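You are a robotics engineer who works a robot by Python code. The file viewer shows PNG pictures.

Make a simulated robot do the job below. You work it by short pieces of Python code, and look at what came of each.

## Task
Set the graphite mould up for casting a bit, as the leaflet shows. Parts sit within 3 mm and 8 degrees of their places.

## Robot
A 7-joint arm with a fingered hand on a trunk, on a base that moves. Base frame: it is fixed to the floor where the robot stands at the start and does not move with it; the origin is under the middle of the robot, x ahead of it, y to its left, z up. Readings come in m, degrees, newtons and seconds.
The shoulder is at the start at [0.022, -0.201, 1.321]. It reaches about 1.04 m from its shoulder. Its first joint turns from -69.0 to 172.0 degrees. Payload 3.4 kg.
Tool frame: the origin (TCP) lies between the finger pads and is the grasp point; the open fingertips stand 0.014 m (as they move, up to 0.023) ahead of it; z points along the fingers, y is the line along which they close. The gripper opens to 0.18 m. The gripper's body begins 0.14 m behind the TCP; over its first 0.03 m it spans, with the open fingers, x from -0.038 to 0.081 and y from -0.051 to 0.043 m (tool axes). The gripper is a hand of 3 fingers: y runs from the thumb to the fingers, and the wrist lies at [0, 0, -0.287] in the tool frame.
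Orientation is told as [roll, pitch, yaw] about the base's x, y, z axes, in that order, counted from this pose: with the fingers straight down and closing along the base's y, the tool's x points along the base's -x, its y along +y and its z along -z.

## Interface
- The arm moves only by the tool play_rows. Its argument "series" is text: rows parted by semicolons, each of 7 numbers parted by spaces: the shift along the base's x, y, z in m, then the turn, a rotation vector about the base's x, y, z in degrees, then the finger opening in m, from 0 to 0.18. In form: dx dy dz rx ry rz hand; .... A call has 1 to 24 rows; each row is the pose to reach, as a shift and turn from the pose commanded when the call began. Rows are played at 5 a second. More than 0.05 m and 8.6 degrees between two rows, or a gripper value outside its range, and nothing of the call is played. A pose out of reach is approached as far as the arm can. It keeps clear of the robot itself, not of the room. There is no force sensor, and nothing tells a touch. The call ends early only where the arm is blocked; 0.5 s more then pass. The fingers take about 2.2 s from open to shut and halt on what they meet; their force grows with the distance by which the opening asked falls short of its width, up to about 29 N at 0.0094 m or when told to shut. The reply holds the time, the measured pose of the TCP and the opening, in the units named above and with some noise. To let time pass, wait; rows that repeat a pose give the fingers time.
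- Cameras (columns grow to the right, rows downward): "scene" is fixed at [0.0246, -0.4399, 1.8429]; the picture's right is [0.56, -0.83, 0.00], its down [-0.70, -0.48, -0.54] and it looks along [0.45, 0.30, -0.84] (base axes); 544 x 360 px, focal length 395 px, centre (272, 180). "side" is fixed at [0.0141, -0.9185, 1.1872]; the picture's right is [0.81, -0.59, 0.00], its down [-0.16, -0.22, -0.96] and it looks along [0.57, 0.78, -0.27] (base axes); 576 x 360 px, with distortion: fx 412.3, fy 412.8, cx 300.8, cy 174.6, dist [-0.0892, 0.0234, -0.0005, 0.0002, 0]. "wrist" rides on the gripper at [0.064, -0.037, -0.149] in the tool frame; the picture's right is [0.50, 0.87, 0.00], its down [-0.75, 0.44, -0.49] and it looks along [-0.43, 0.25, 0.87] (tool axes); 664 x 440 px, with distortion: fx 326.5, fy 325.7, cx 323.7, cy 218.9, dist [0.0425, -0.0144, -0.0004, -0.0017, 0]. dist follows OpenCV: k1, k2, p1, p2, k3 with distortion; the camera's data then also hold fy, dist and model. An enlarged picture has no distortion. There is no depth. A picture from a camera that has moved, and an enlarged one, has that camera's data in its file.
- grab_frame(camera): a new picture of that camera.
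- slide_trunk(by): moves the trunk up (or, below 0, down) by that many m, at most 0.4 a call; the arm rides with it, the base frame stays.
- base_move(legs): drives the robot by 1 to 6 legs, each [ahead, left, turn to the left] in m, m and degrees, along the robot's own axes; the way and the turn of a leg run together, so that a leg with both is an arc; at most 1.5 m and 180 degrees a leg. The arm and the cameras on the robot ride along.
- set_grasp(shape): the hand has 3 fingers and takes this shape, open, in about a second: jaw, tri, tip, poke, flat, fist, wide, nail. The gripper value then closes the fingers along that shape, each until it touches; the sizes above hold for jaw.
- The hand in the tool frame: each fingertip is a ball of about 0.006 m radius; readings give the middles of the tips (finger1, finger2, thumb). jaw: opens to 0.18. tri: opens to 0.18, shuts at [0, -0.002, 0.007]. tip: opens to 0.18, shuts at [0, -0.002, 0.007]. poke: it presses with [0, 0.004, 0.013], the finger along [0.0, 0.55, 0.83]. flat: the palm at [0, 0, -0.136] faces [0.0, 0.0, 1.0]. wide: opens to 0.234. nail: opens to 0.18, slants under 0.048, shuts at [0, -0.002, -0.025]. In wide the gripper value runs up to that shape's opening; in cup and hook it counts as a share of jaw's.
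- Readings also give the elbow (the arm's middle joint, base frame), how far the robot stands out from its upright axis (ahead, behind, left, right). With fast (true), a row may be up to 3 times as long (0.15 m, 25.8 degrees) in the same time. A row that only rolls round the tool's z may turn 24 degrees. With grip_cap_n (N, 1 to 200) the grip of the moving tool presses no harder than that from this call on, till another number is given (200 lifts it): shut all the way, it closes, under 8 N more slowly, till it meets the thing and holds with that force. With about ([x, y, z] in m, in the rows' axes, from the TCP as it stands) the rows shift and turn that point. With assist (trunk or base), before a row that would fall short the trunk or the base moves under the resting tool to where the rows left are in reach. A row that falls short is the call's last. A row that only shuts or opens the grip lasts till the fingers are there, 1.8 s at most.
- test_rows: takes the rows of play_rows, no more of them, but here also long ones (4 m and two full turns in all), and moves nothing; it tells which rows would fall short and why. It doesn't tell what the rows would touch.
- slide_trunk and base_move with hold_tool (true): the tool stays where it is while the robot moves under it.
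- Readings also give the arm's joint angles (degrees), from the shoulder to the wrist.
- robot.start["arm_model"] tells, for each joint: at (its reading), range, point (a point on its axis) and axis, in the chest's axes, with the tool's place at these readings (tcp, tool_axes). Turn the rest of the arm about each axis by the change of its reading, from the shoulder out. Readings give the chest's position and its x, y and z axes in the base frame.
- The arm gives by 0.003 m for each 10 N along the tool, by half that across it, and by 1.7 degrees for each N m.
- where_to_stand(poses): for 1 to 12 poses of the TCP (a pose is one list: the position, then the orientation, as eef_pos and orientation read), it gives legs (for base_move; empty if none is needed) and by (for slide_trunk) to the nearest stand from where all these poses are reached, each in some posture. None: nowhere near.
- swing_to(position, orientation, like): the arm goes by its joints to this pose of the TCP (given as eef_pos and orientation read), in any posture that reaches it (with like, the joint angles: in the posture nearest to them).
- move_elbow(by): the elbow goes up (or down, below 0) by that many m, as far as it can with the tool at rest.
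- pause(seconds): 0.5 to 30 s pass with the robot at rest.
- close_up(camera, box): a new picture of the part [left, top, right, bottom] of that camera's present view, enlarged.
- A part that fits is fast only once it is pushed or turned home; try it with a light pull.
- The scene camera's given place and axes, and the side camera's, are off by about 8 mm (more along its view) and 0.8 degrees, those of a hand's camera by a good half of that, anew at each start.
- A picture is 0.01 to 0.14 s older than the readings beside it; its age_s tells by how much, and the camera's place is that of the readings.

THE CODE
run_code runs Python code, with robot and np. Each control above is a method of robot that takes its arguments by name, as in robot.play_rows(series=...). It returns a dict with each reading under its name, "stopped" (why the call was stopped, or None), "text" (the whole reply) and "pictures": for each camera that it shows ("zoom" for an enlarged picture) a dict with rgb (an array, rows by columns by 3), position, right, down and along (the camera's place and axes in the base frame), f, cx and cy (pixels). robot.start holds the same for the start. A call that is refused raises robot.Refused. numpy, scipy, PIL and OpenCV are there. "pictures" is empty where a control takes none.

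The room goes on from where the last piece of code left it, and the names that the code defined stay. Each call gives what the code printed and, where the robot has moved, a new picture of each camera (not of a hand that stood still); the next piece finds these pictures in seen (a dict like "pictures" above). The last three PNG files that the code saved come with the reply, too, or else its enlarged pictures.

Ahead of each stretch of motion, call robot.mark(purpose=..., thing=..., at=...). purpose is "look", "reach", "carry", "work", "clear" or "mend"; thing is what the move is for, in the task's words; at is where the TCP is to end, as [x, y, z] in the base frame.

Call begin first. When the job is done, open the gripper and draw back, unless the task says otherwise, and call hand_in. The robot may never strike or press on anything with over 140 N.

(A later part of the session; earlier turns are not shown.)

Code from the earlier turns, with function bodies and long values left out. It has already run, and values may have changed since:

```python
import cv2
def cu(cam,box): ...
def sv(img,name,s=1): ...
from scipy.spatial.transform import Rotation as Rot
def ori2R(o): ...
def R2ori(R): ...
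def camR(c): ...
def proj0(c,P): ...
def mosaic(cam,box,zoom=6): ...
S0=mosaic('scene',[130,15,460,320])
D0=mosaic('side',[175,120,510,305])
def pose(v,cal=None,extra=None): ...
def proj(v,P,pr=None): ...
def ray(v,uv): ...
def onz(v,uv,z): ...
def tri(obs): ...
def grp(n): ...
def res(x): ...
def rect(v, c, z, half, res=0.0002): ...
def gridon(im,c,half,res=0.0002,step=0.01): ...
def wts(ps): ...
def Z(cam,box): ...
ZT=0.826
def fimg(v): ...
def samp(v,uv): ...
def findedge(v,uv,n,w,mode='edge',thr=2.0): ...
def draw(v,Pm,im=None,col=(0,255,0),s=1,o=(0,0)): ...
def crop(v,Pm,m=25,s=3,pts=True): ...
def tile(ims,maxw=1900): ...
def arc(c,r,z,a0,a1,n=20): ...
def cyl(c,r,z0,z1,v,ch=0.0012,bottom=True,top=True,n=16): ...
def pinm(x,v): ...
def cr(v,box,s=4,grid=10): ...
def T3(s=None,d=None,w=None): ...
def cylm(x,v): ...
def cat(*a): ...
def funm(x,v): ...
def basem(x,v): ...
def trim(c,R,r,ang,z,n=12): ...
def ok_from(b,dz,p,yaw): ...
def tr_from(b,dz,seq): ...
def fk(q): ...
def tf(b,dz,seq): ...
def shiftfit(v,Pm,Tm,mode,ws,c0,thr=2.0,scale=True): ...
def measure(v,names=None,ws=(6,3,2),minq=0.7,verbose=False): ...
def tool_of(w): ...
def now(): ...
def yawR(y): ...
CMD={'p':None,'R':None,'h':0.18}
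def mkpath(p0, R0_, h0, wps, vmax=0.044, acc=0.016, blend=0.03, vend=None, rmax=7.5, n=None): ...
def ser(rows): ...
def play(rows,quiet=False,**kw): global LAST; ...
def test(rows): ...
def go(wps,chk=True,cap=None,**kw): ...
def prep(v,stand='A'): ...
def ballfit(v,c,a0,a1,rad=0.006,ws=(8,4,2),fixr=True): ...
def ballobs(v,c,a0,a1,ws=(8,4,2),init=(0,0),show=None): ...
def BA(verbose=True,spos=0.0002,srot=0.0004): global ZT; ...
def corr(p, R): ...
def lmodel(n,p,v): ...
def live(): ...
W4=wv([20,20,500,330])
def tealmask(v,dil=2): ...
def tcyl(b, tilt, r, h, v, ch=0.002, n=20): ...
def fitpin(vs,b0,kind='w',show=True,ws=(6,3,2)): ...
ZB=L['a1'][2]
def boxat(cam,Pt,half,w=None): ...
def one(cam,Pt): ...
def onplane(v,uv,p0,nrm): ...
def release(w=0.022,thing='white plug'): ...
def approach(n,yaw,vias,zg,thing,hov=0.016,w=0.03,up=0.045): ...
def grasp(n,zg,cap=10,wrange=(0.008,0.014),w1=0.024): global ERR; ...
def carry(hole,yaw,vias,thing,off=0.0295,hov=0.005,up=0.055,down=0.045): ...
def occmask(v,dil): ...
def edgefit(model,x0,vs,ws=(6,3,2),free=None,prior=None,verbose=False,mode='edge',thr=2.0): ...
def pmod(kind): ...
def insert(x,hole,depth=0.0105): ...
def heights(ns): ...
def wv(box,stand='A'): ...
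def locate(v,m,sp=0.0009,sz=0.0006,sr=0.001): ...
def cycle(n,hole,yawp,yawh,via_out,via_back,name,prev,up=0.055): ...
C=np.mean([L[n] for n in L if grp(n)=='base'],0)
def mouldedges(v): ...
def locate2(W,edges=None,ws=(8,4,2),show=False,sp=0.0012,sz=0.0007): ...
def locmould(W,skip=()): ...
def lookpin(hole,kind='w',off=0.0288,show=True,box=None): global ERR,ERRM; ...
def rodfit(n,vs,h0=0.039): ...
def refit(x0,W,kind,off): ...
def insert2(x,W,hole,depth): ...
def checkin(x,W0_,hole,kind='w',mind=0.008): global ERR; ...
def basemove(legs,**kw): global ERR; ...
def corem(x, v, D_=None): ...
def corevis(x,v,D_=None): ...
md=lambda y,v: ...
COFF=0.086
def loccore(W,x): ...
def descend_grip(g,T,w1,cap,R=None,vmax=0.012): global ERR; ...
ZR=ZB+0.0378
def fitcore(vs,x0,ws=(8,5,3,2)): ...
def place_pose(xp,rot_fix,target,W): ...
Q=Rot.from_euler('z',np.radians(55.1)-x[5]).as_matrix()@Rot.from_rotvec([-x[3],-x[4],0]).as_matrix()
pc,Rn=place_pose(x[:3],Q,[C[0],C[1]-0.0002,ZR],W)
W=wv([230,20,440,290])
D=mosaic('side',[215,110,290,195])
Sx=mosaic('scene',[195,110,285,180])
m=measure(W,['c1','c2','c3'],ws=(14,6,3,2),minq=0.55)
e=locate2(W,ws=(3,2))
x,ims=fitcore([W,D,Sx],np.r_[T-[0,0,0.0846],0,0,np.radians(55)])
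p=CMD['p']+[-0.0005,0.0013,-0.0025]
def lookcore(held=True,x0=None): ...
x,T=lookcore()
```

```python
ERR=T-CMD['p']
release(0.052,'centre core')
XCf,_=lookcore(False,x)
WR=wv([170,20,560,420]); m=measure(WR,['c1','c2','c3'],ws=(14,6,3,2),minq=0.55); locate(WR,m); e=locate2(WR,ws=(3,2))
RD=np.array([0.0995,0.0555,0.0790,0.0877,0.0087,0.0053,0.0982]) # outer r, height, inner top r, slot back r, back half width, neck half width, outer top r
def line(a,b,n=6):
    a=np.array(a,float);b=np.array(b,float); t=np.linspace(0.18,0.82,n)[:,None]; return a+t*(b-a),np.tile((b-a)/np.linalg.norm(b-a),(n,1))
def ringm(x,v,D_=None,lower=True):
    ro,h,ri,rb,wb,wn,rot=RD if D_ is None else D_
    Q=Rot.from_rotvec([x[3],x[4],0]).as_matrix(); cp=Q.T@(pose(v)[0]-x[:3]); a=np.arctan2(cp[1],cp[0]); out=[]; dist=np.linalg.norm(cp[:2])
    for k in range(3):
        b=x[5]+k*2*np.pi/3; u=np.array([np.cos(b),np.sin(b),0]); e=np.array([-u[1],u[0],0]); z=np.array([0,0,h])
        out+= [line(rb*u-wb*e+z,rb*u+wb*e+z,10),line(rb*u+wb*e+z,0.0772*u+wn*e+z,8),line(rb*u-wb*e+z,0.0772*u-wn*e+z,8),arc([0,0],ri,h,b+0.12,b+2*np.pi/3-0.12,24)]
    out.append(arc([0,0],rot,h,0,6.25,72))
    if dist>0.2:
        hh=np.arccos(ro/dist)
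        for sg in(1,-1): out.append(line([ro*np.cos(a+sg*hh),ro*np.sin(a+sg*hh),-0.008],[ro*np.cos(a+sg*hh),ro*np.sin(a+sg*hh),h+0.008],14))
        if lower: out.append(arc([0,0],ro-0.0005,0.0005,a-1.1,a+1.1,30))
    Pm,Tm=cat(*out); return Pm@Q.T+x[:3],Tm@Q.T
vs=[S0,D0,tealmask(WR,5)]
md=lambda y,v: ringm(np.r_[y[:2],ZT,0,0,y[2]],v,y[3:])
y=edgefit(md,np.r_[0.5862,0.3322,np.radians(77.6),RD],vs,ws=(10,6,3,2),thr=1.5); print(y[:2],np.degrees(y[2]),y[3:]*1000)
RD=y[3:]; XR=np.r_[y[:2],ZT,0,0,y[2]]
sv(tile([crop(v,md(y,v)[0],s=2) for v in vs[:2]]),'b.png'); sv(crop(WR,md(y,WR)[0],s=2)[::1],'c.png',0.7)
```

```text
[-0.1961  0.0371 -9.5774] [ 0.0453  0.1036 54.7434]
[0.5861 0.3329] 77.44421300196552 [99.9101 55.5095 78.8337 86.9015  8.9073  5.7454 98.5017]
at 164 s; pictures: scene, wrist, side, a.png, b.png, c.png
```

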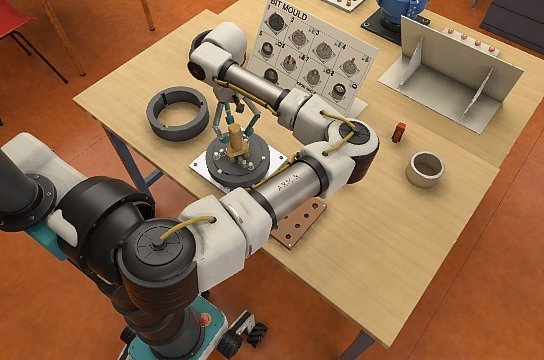

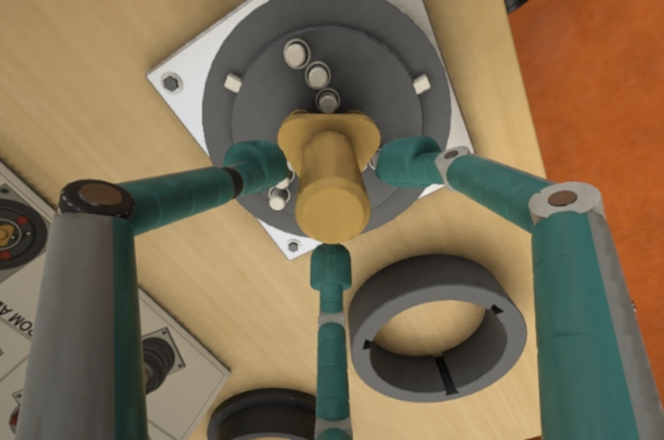

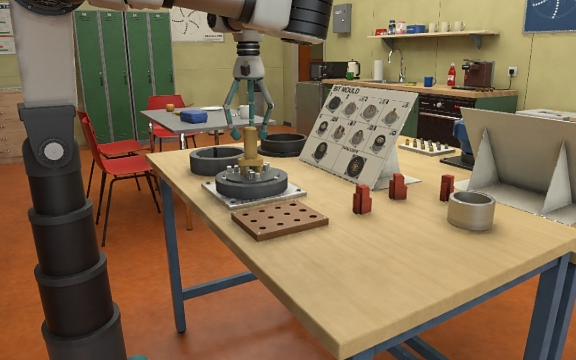

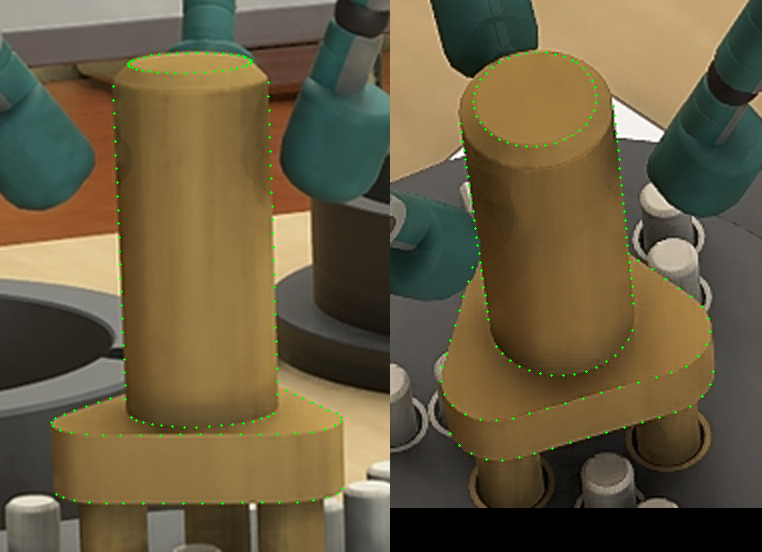

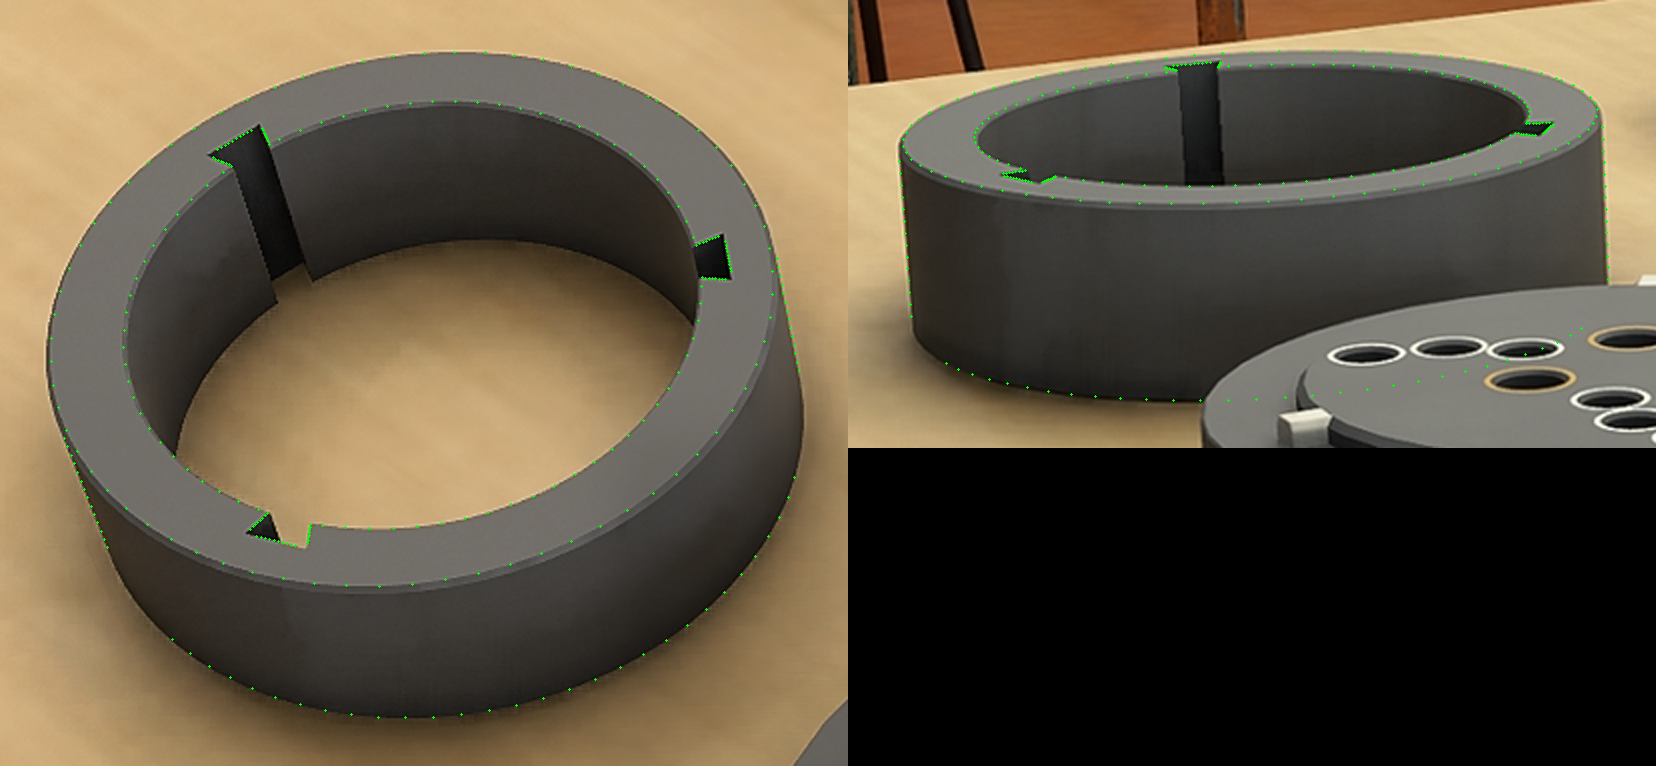

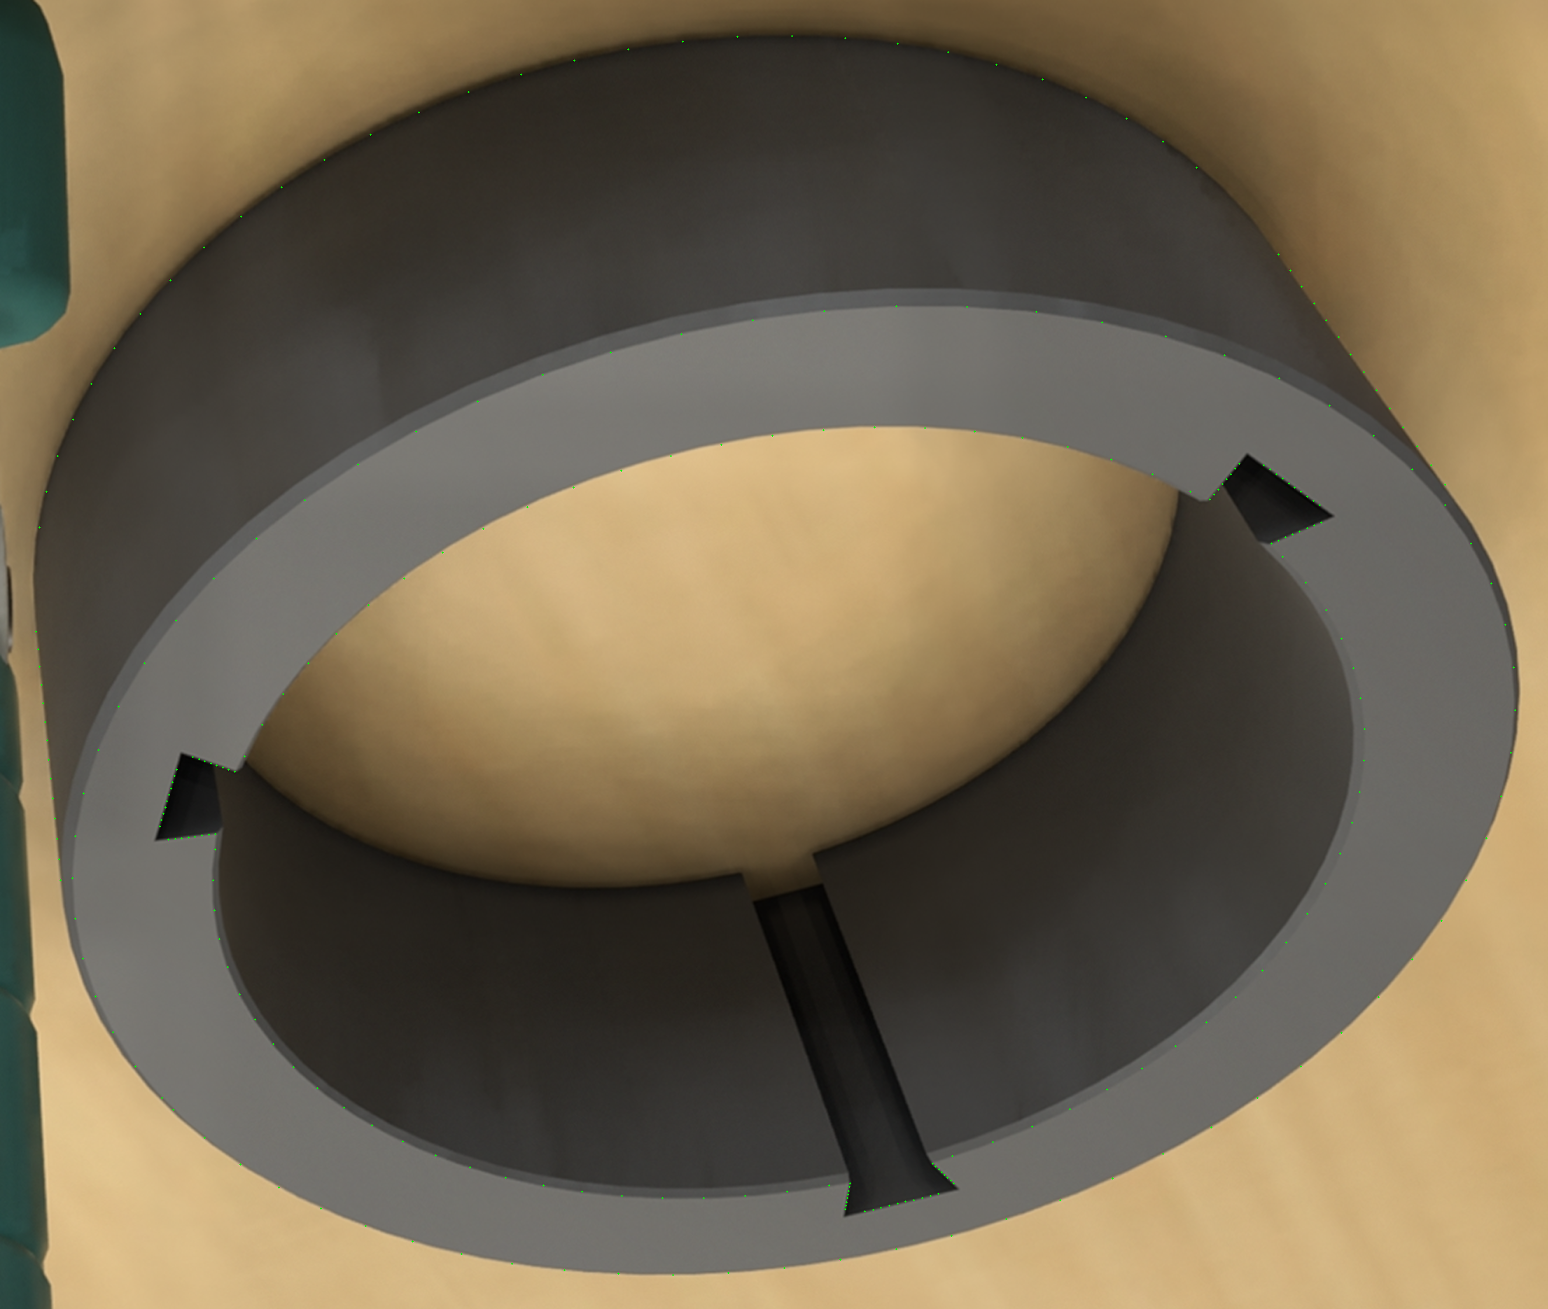

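```python
ims=[]
for v,a in ((WR,175.1),(WR,295.1),(W4,295.1),(W4,55.1)):
    u=np.array([np.cos(np.radians(a)),np.sin(np.radians(a)),0]); e=np.array([-u[1],u[0],0]); n=400; g=(np.arange(n)-n/2)*0.00005
    Pg=C+(0.081-g)[:,None,None]*u-g[None,:,None]*e; uv=proj(v,Pg.reshape(-1,3)).astype(np.float32)
    ims.append(gridon(cv2.remap(v['rgb'],uv[:,0].reshape(n,n),uv[:,1].reshape(n,n),cv2.INTER_CUBIC),C,0.01,0.00005,0.001))
sv(tile(ims),'a.png')
def tshift(db,seq,dz=0):
    rows=[(np.array(p,float)-[db[0],db[1],dz],yawR(y),0.05) for p,y in seq]
    return robot.test_rows(series=ser(rows))['text'].split('\n')[0]
Rg=np.r_[XR[:2],0.86]; up=np.array([0,0,1.]); Cc=np.r_[C[:2],0]
def slot(a,r=0.064): return Cc+r*np.array([np.cos(np.radians(a)),np.sin(np.radians(a)),0])
K={'k1':np.array([0.688,-0.242,0.888]),'k2':np.array([0.834,-0.226,0.888]),'k3':np.array([0.931,-0.311,0.888])}; SL=np.array([0.840,-0.437,0.872])
for db in [(0.12,0),(0.13,-0.02),(0.14,-0.02)]:
    print(db)
    print(' ring',tshift(db,[(Cc+up*1.04,25),(Rg+up*.1,0),(Rg,0),(Rg+up*.19,0),(Cc+up*1.05,-22),(Cc+up*.9,-22),(Cc+up*1.04,-22)]))
    print(' k1',tshift(db,[(Cc+up*1.04,25),(K['k1']+up*.1,21),(K['k1'],21),(K['k1']+up*.15,21),(slot(175)+[0,-.12,1.03],25),(slot(175)+up*1.01,25),(slot(175)+up*.94,25),(slot(175)+up*1.04,25)]))
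    print(' k2',tshift(db,[(Cc+up*1.04,25),(K['k2']+up*.1,-7),(K['k2'],-7),(K['k2']+up*.15,-7),(slot(55)+[0.08,0,1.03],-95),(slot(55)+up*1.01,-95),(slot(55)+up*.94,-95),(slot(55)+up*1.04,-95),(K['k3']+up*.1,-84),(K['k3'],-84),(K['k3']+up*.12,-84),(slot(295)+up*1.02,25),(slot(295)+up*.94,25)]))
    print(' slv',tshift(db,[(Cc+up*1.04,25),(SL+up*.1,0),(SL,0),(SL+up*.2,0),(Cc+up*1.08,0),(Cc+up*.95,0)]))
```

```text
(0.12, 0)
 ring every row is in reach
 k1 would fall short: row 5, 6 (row 5: joint 4 at its end (1 is at the shoulder); short by 0.102 m and 1.0 degrees; another posture of the arm reaches the last pose; with assist the robot looks for a place from which the rows are in reach)
 k2 every row is in reach
 slv every row is in reach
(0.13, -0.02)
 ring would fall short: row 2, 3, 4 (row 2: joint 2 at its end (1 is at the shoulder); short by 0.007 m and 1.0 degrees; another posture of the arm reaches the last pose; with assist the robot looks for a place from which the rows are in reach)
 k1 would fall short: row 5, 6 (row 5: joint 4 at its end (1 is at the shoulder); short by 0.109 m and 1.0 degrees; another posture of the arm reaches the last pose; with assist the robot looks for a place from which the rows are in reach)
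 k2 every row is in reach
 slv every row is in reach
(0.14, -0.02)
 ring would fall short: row 2, 3, 4 (row 2: joint 2 at its end (1 is at the shoulder); short by 0.008 m and 1.0 degrees; another posture of the arm reaches the last pose; with assist the robot looks for a place from which the rows are in reach)
 k1 would fall short: row 5, 6 (row 5: joint 4 at its end (1 is at the shoulder); short by 0.125 m and 2.0 degrees; another posture of the arm reaches the last pose; with assist the robot looks for a place from which the rows are in reach)
 k2 every row is in reach
 slv every row is in reach
at 164 s; pictures: scene, wrist, side, a.png
```

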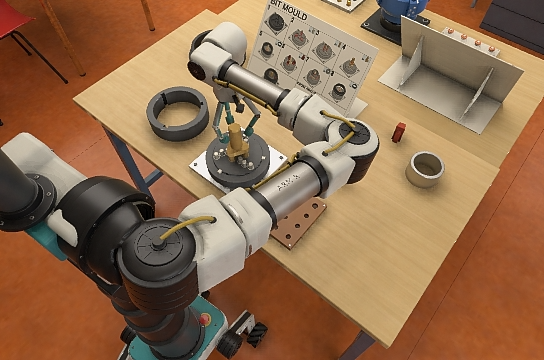

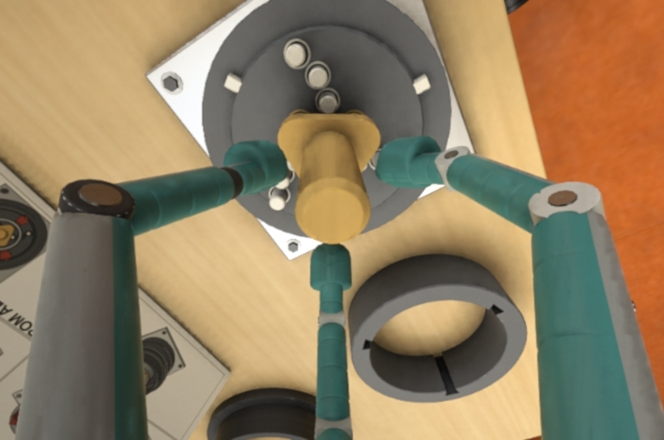

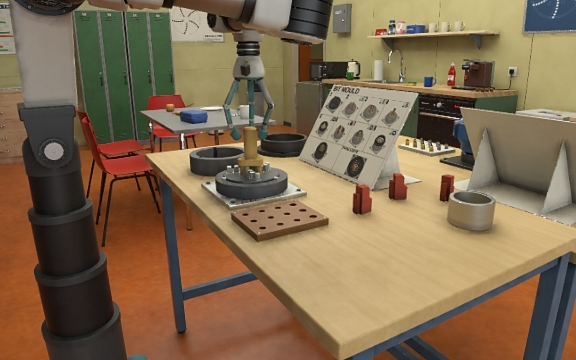

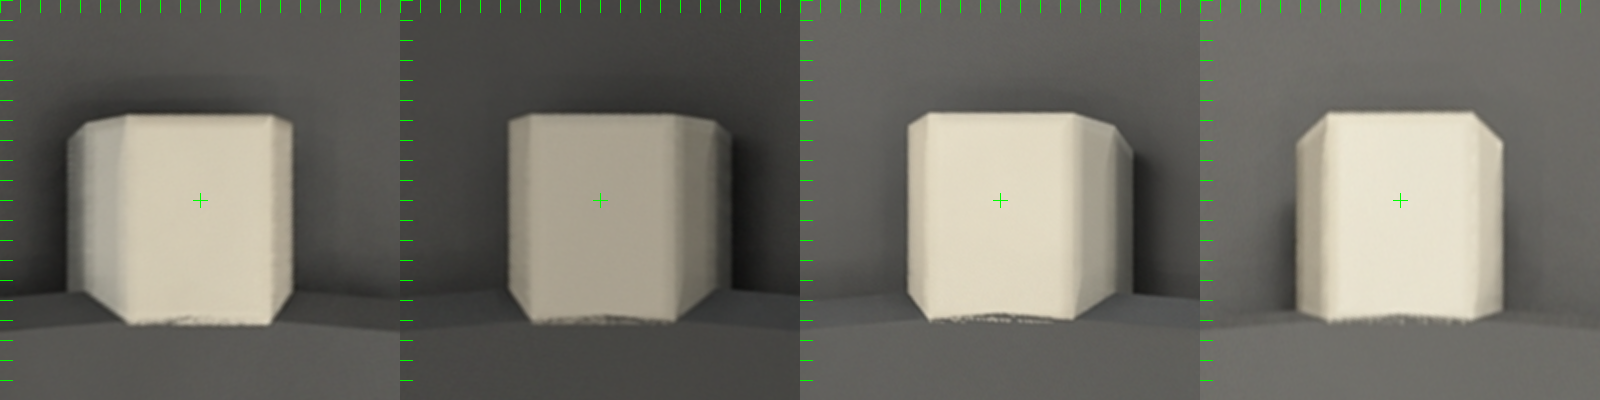

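```python
def tstand(b,seq,dz=0):
    b0=np.array([*LAST['robot x, y, heading'][:2],0]); Rz=Rot.from_euler('z',-b[2],degrees=True).as_matrix(); h0=Rot.from_euler('z',HEAD,degrees=True).as_matrix()
    rows=[(b0+h0@Rz@(np.array(p,float)-[b[0],b[1],dz]),yawR(y-b[2]+HEAD),0.05) for p,y in seq]
    return robot.test_rows(series=ser(rows))['text'].split('\n')[0][:150]
HEAD=0.0; print(LAST['robot x, y, heading'])
for b in [(0.17,-0.03,8),(0.16,-0.04,12),(0.175,-0.04,10)]:
    print(b)
    print(' ring',tstand(b,[(Cc+up*1.04,25),(Rg+up*.1,0),(Rg,0),(Rg+up*.19,0),(Cc+up*1.05,-22),(Cc+up*.9,-22),(Cc+up*1.04,-22)]))
    print(' k1',tstand(b,[(Cc+up*1.04,25),((0.64,-0.1,1.02),21),(K['k1']+up*.1,21),(K['k1'],21),(K['k1']+up*.1,21),((0.55,-0.025,1.025),25),((0.505,0.03,1.025),25),(slot(175)+up*1.01,25),(slot(175)+up*.94,25),(slot(175)+up*1.04,25)]))
    print(' k2',tstand(b,[(Cc+up*1.04,25),(K['k2']+up*.1,-7),(K['k2'],-7),(K['k2']+up*.15,-7),(slot(55)+[0.08,0,1.03],-95),(slot(55)+up*1.01,-95),(slot(55)+up*.94,-95),(slot(55)+up*1.04,-95),(K['k3']+up*.1,-84),(K['k3'],-84),(K['k3']+up*.12,-84),(slot(295)+up*1.02,25),(slot(295)+up*.94,25)]))
    print(' slv',tstand(b,[(Cc+up*1.04,25),(SL+up*.1,0),(SL,0),(SL+up*.2,0),(Cc+up*1.08,0),(Cc+up*.95,0)]))
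```

```text
[0.0733, -0.0011, 0.0]
(0.17, -0.03, 8)
 ring every row is in reach
 k1 every row is in reach
 k2 every row is in reach
 slv every row is in reach
(0.16, -0.04, 12)
 ring every row is in reach
 k1 every row is in reach
 k2 every row is in reach
 slv every row is in reach
(0.175, -0.04, 10)
 ring every row is in reach
 k1 every row is in reach
 k2 every row is in reach
 slv every row is in reach
at 164 s; pictures: scene, wrist, side
```

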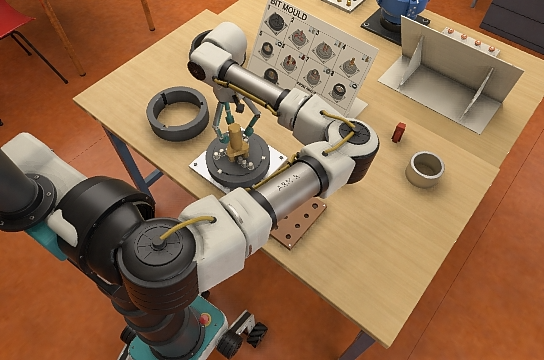

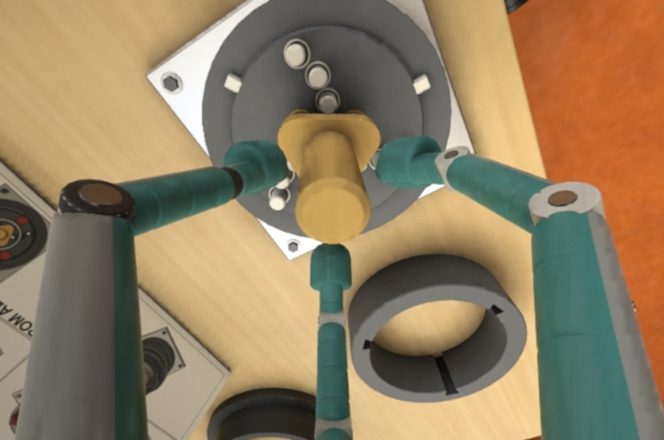

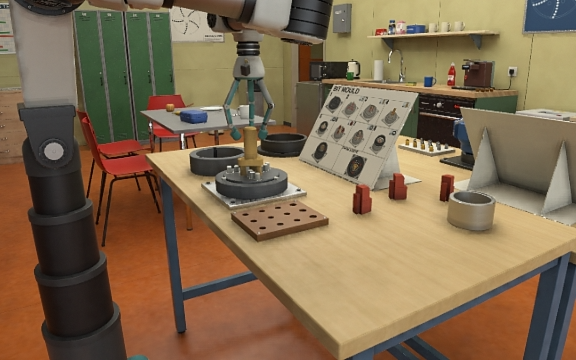

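```python
robot.mark(purpose='clear',thing='centre core',at=[0.53,0.16,1.05])
p0=CMD['p'].copy()
go([(p0+[0,0,0.02],CMD['R'],0.056),(p0+[0,0,0.055],None,0.07),((0.53,0.16,1.045),yawR(25),0.16)],blend=0.03,vmax=0.03)
robot.mark(purpose='reach',thing='slotted graphite ring',at=[float(XR[0]),float(XR[1]),0.86])
r=basemove([[0.0937,-0.0423,10]])
r=robot.set_grasp(shape='wide'); print(r['text']); CMD['h']=0.234; LAST=r
```

```text
t 166.0 rows 8 tcp [0.5281 0.163  1.0503] ori [ 0.25 -0.12 24.97] err mm [-1.9  3.   5.3] w 0.1463 q [85.1, 4.5, -82.8, 103.2, 86.1, -97.8, -16.8] chest z 1.323
None [0.1681, -0.0355, 10.2] [0.5899 0.2061 1.0495] [ 0.25 -0.22 35.02] [85.0, 4.5, -82.8, 103.3, 86.1, -97.7, -16.8]
t: 168.8
eef_pos: [0.591, 0.2057, 1.0497]
orientation: [0.2, -0.2, 35.1]
width: 0.2334
shape: wide
fingertips: [[0.1062, 0.0622, -0.0097], [-0.1061, 0.0609, -0.0097], [0.0, -0.1243, -0.0084]]
joint angles: [85.0, 4.5, -82.8, 103.2, 86.1, -97.8, -16.8]
elbow: [0.6012, -0.1576, 1.2906]
trunk travel left (down, up): [-0.43, 0.112]
robot x, y, heading: [0.1681, -0.0353, 10.2]
stands out: [0.539, 0.286, 0.273, 0.274]
chest position: [0.174, -0.0349, 1.3246]
chest axes: [[0.9845, 0.1753, -0.0108], [-0.1753, 0.9845, 0.0016], [0.0109, 0.0003, 0.9999]]
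at 169 s; pictures: scene, wrist, side
```

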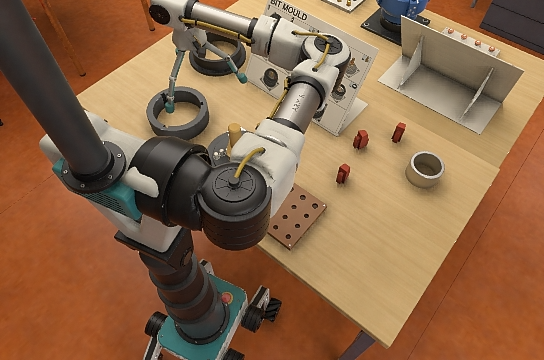

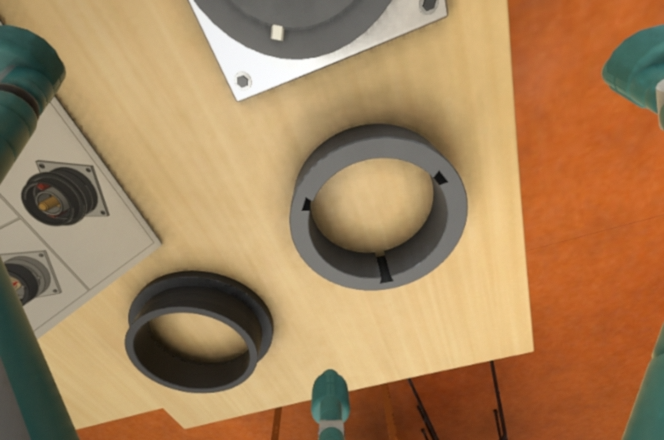

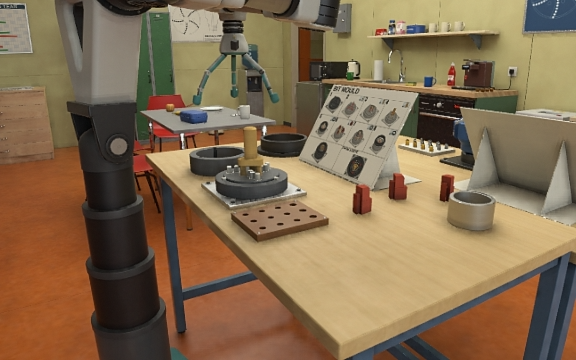

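```python
W=wv([110,110,480,400]); tealmask(W,5); e=locate2(W,ringm(XR,W),ws=(16,8,4,2),sp=0.002); T=W['tcp']+e[:3]; ERR=T-CMD['p']; print(e[:3]*1000,ERR*1000)
WF=W
D=mosaic('side',[185,35,290,115]); sv(D,'a.png',2)
```

```text
[-0.2948 -1.1064 -0.6068] [-0.3089  3.2019  4.5076]
at 169 s; pictures: a.png
```

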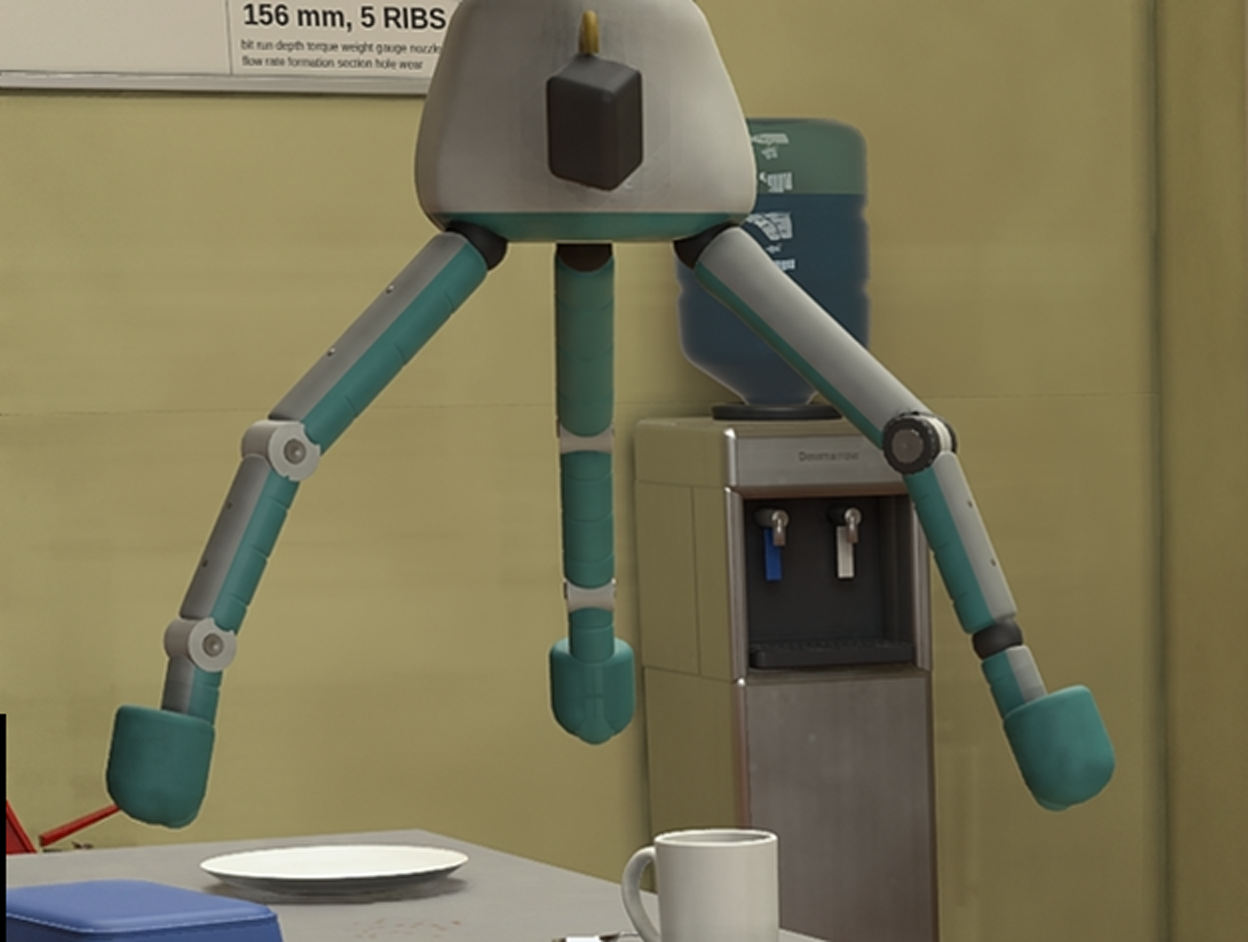

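```python
g=np.r_[XR[:2],ZT+0.0555-0.020]; hv=g+[0,0,0.006]-ERR
r=go([(hv+[0,-0.015,0.13],yawR(35),0.234),(hv+[0,0,0.06],yawR(35),0.23),(hv,yawR(35),0.222)],blend=0.03,vmax=0.04,vend=0.01); print(r['fingertips'])
W=wv([60,0,620,440]); tealmask(W,5); e=locate2(W,ringm(XR,W),ws=(16,8,4,2),sp=0.002); T=W['tcp']+e[:3]; ERR=T-CMD['p']; print(e[:3]*1000,ERR*1000,(g-T)*1000)
sv(draw(W,ringm(XR,W)[0]),'a.png',0.4); sv(Z('side',[170,100,280,190]),'b.png',2)
```

```text
t 172.0 rows 10 tcp [0.5866 0.3337 0.8619] ori [ 0.15 -0.07 35.03] err mm [0.1 4.  3.2] w 0.2218 q [71.6, -16.8, -96.5, 68.7, 73.3, -82.7, -27.4] chest z 1.3251
[[0.1013, 0.0595, -0.0071], [-0.1025, 0.0579, -0.0071], [-0.0002, -0.1175, -0.0068]]
[-1.148  -0.8274  2.3808] [-1.0078  3.1677  5.6054] [ 0.6989  0.0343 -7.0978]
at 172 s; pictures: scene, wrist, side, a.png, b.png
```

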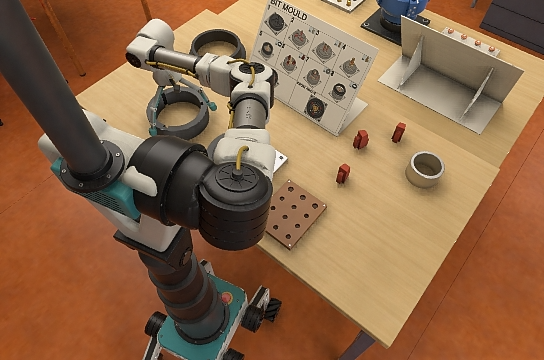

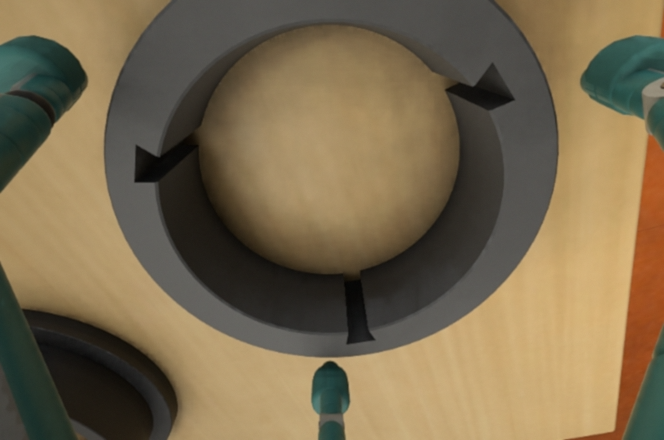

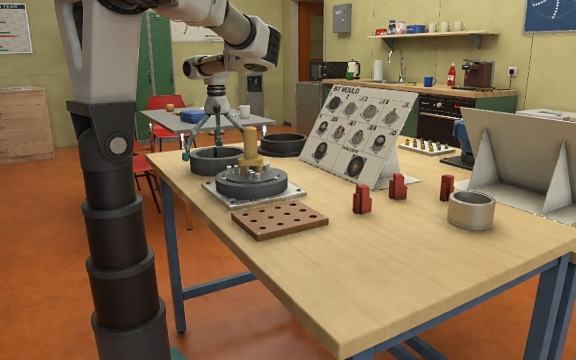

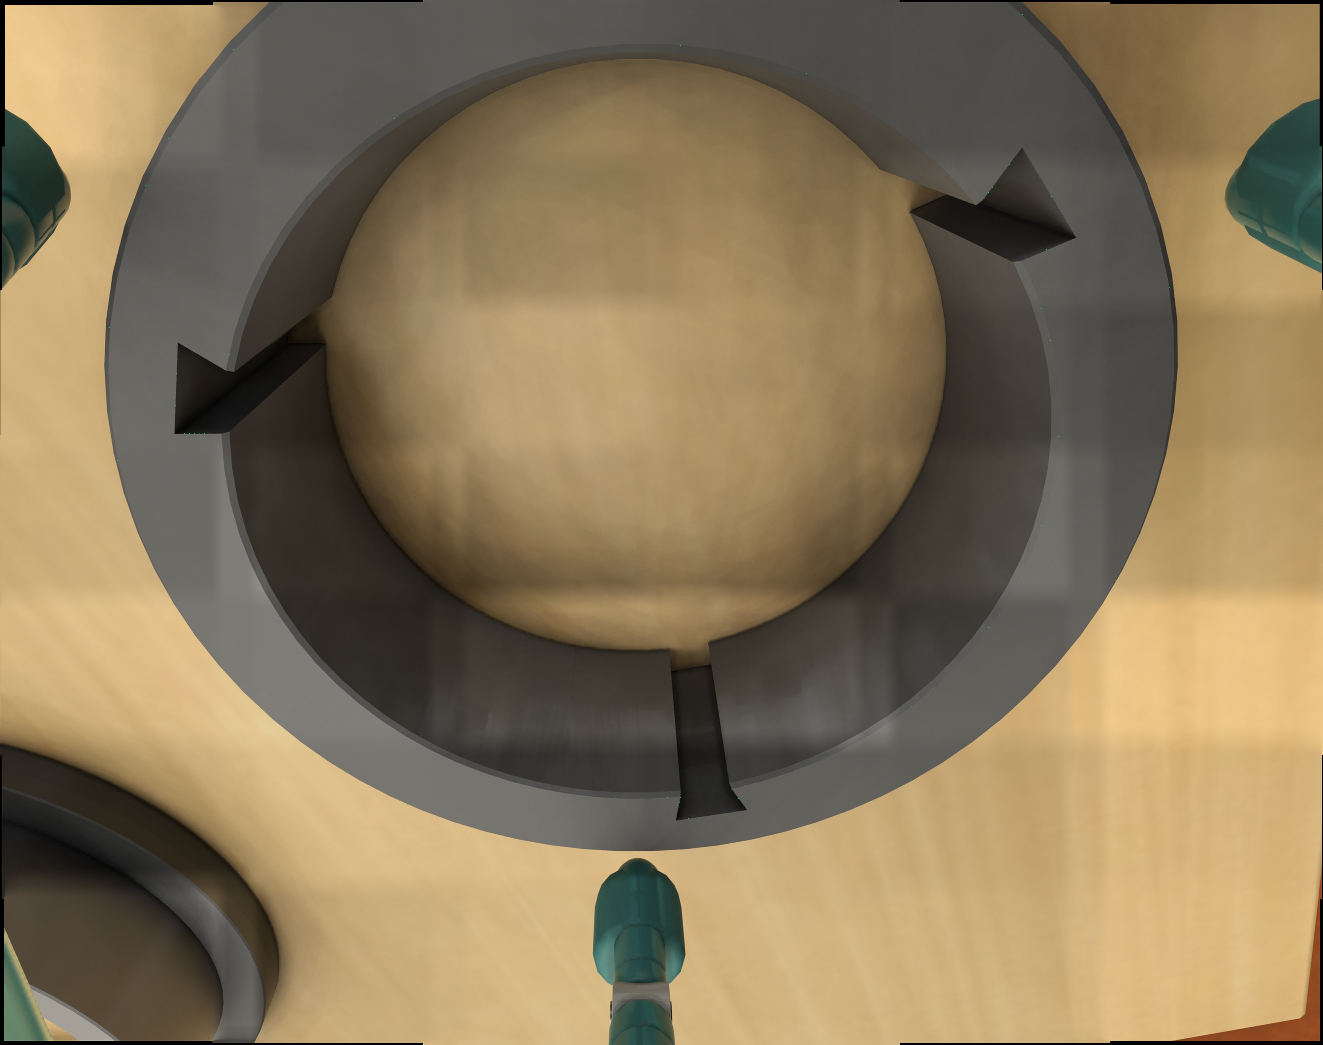

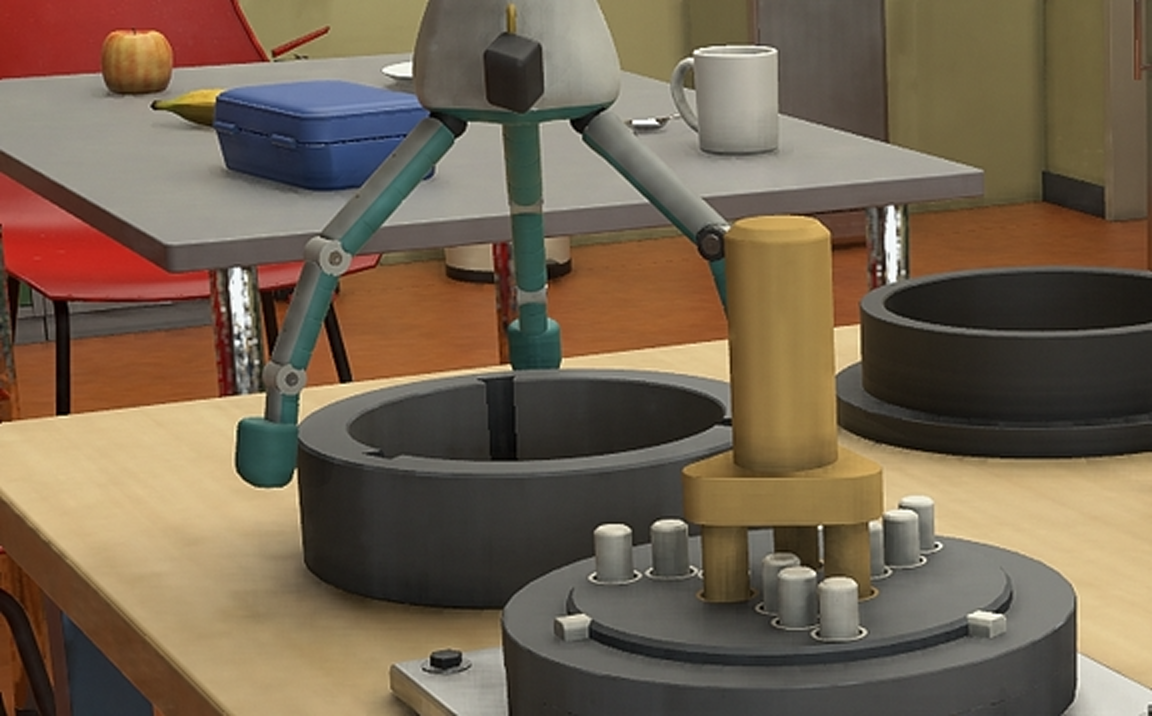

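```python
g=np.r_[XR[:2],ZT+0.0555-0.0175]; p=CMD['p']+(g-T)
r=play([(p,CMD['R'],0.212),(p,CMD['R'],0.0)],grip_cap_n=200); print(r['fingertips'])
sv(Z('side',[170,100,280,190]),'b.png',2)
```

```text
t 173.7 rows 2 tcp [0.5878 0.3328 0.86  ] ori [-0.25 -0.09 35.15] err mm [0.6 3.  6. ] w 0.2049 q [71.4, -17.1, -96.8, 67.9, 73.1, -82.6, -27.7] chest z 1.3251
[[0.0894, 0.0533, 0.0017], [-0.0896, 0.0536, 0.0008], [-0.0002, -0.1052, 0.001]]
at 174 s; pictures: scene, wrist, side, b.png
```

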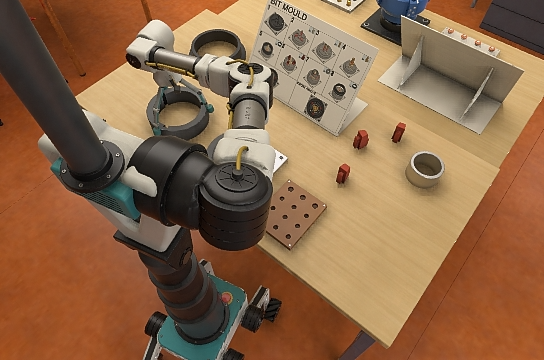

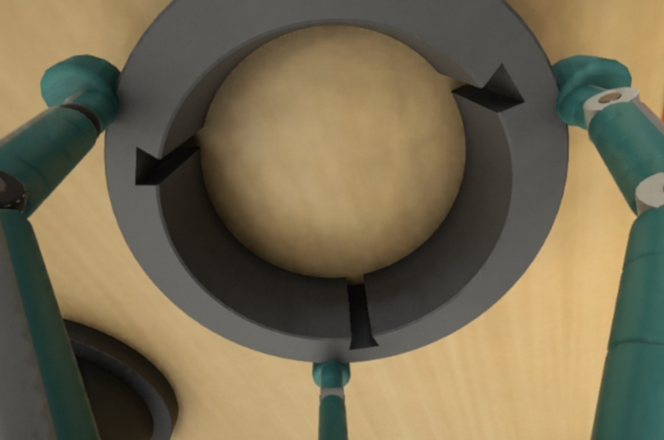

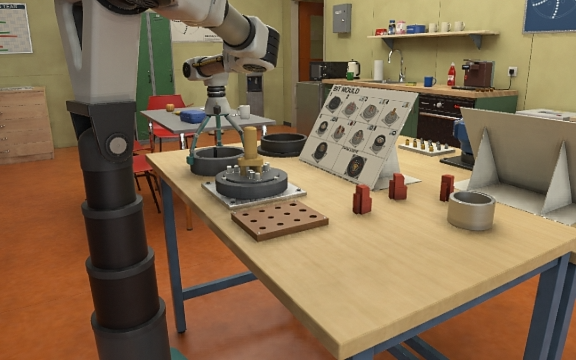

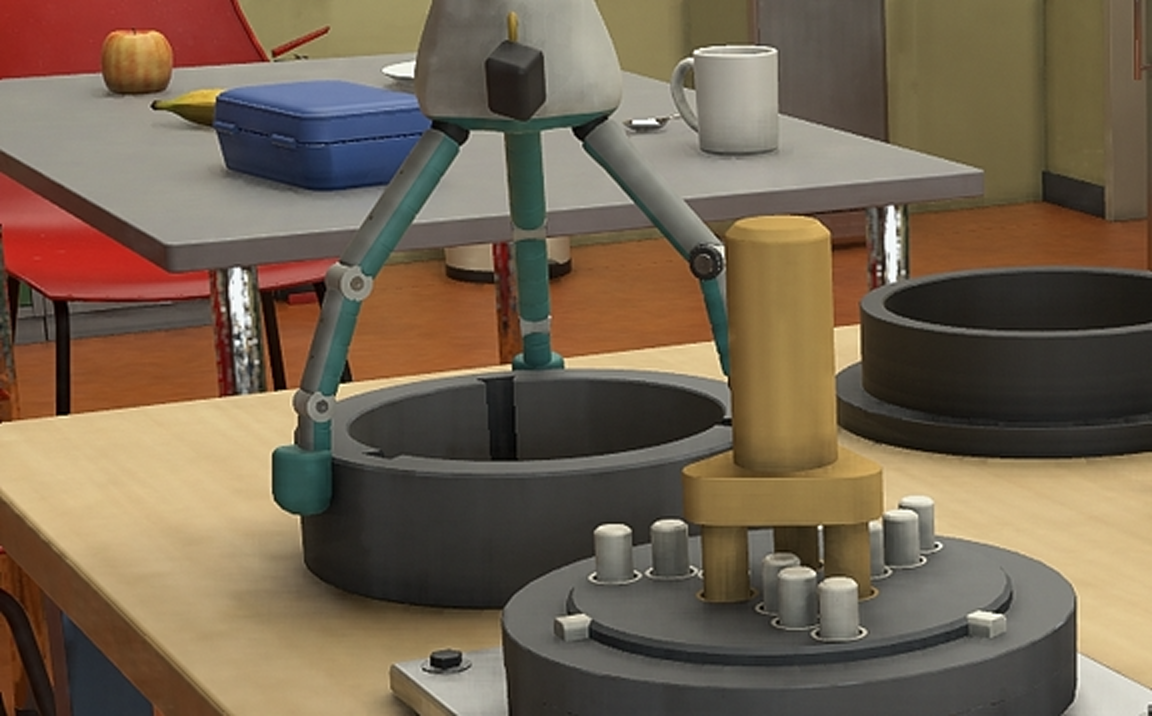

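```python
ZS=ZB-0.006
robot.mark(purpose='carry',thing='slotted graphite ring onto the mould base',at=[float(C[0]),float(C[1]),float(ZS+0.038)])
go([(CMD['p']+[0,0,0.03],CMD['R'],0)],vmax=0.012,acc=0.006); print(LAST['fingertips'])
def fitring(vs,x0,ws=(12,6,3,2),prior=None):
    for v in vs: tealmask(v,5 if v['cam']=='wrist' else 2)
    x=edgefit(lambda x,v: ringm(x,v),x0,vs,ws=ws,thr=1.2,prior=prior)
    return x,[crop(v,ringm(x,v)[0],s=2) if v['cam']!='wrist' else cv2.resize(crop(v,ringm(x,v)[0],s=2),None,fx=.2,fy=.2,interpolation=cv2.INTER_AREA) for v in vs]
ERR=ERR+[0,0,-0.003]
W=wv([90,0,580,380]); T=W['tcp']+W['adj'][:3]
x,ims=fitring([W],np.r_[T-[0.001,0,0.038],0,0,XR[5]],ws=(24,12,6,3,2)); print((x[:3]-T)*1000,np.degrees(x[3:]))
sv(tile(ims),'a.png'); sv(Z('side',[170,100,280,190]),'b.png',2)
```

```text
t 175.1 rows 5 tcp [0.5876 0.3347 0.8889] ori [ 0.16 -0.07 34.96] err mm [0.5 4.9 4.8] w 0.2045 q [74.0, -16.2, -95.0, 71.0, 74.9, -84.6, -26.4] chest z 1.3232
[[0.0894, 0.0533, 0.0017], [-0.0897, 0.0516, 0.0015], [0.0002, -0.1038, 0.0011]]
[ -1.4047   1.6795 -40.3445] [ 1.0071  0.8444 77.2416]
at 175 s; pictures: scene, wrist, side, a.png, b.png
```

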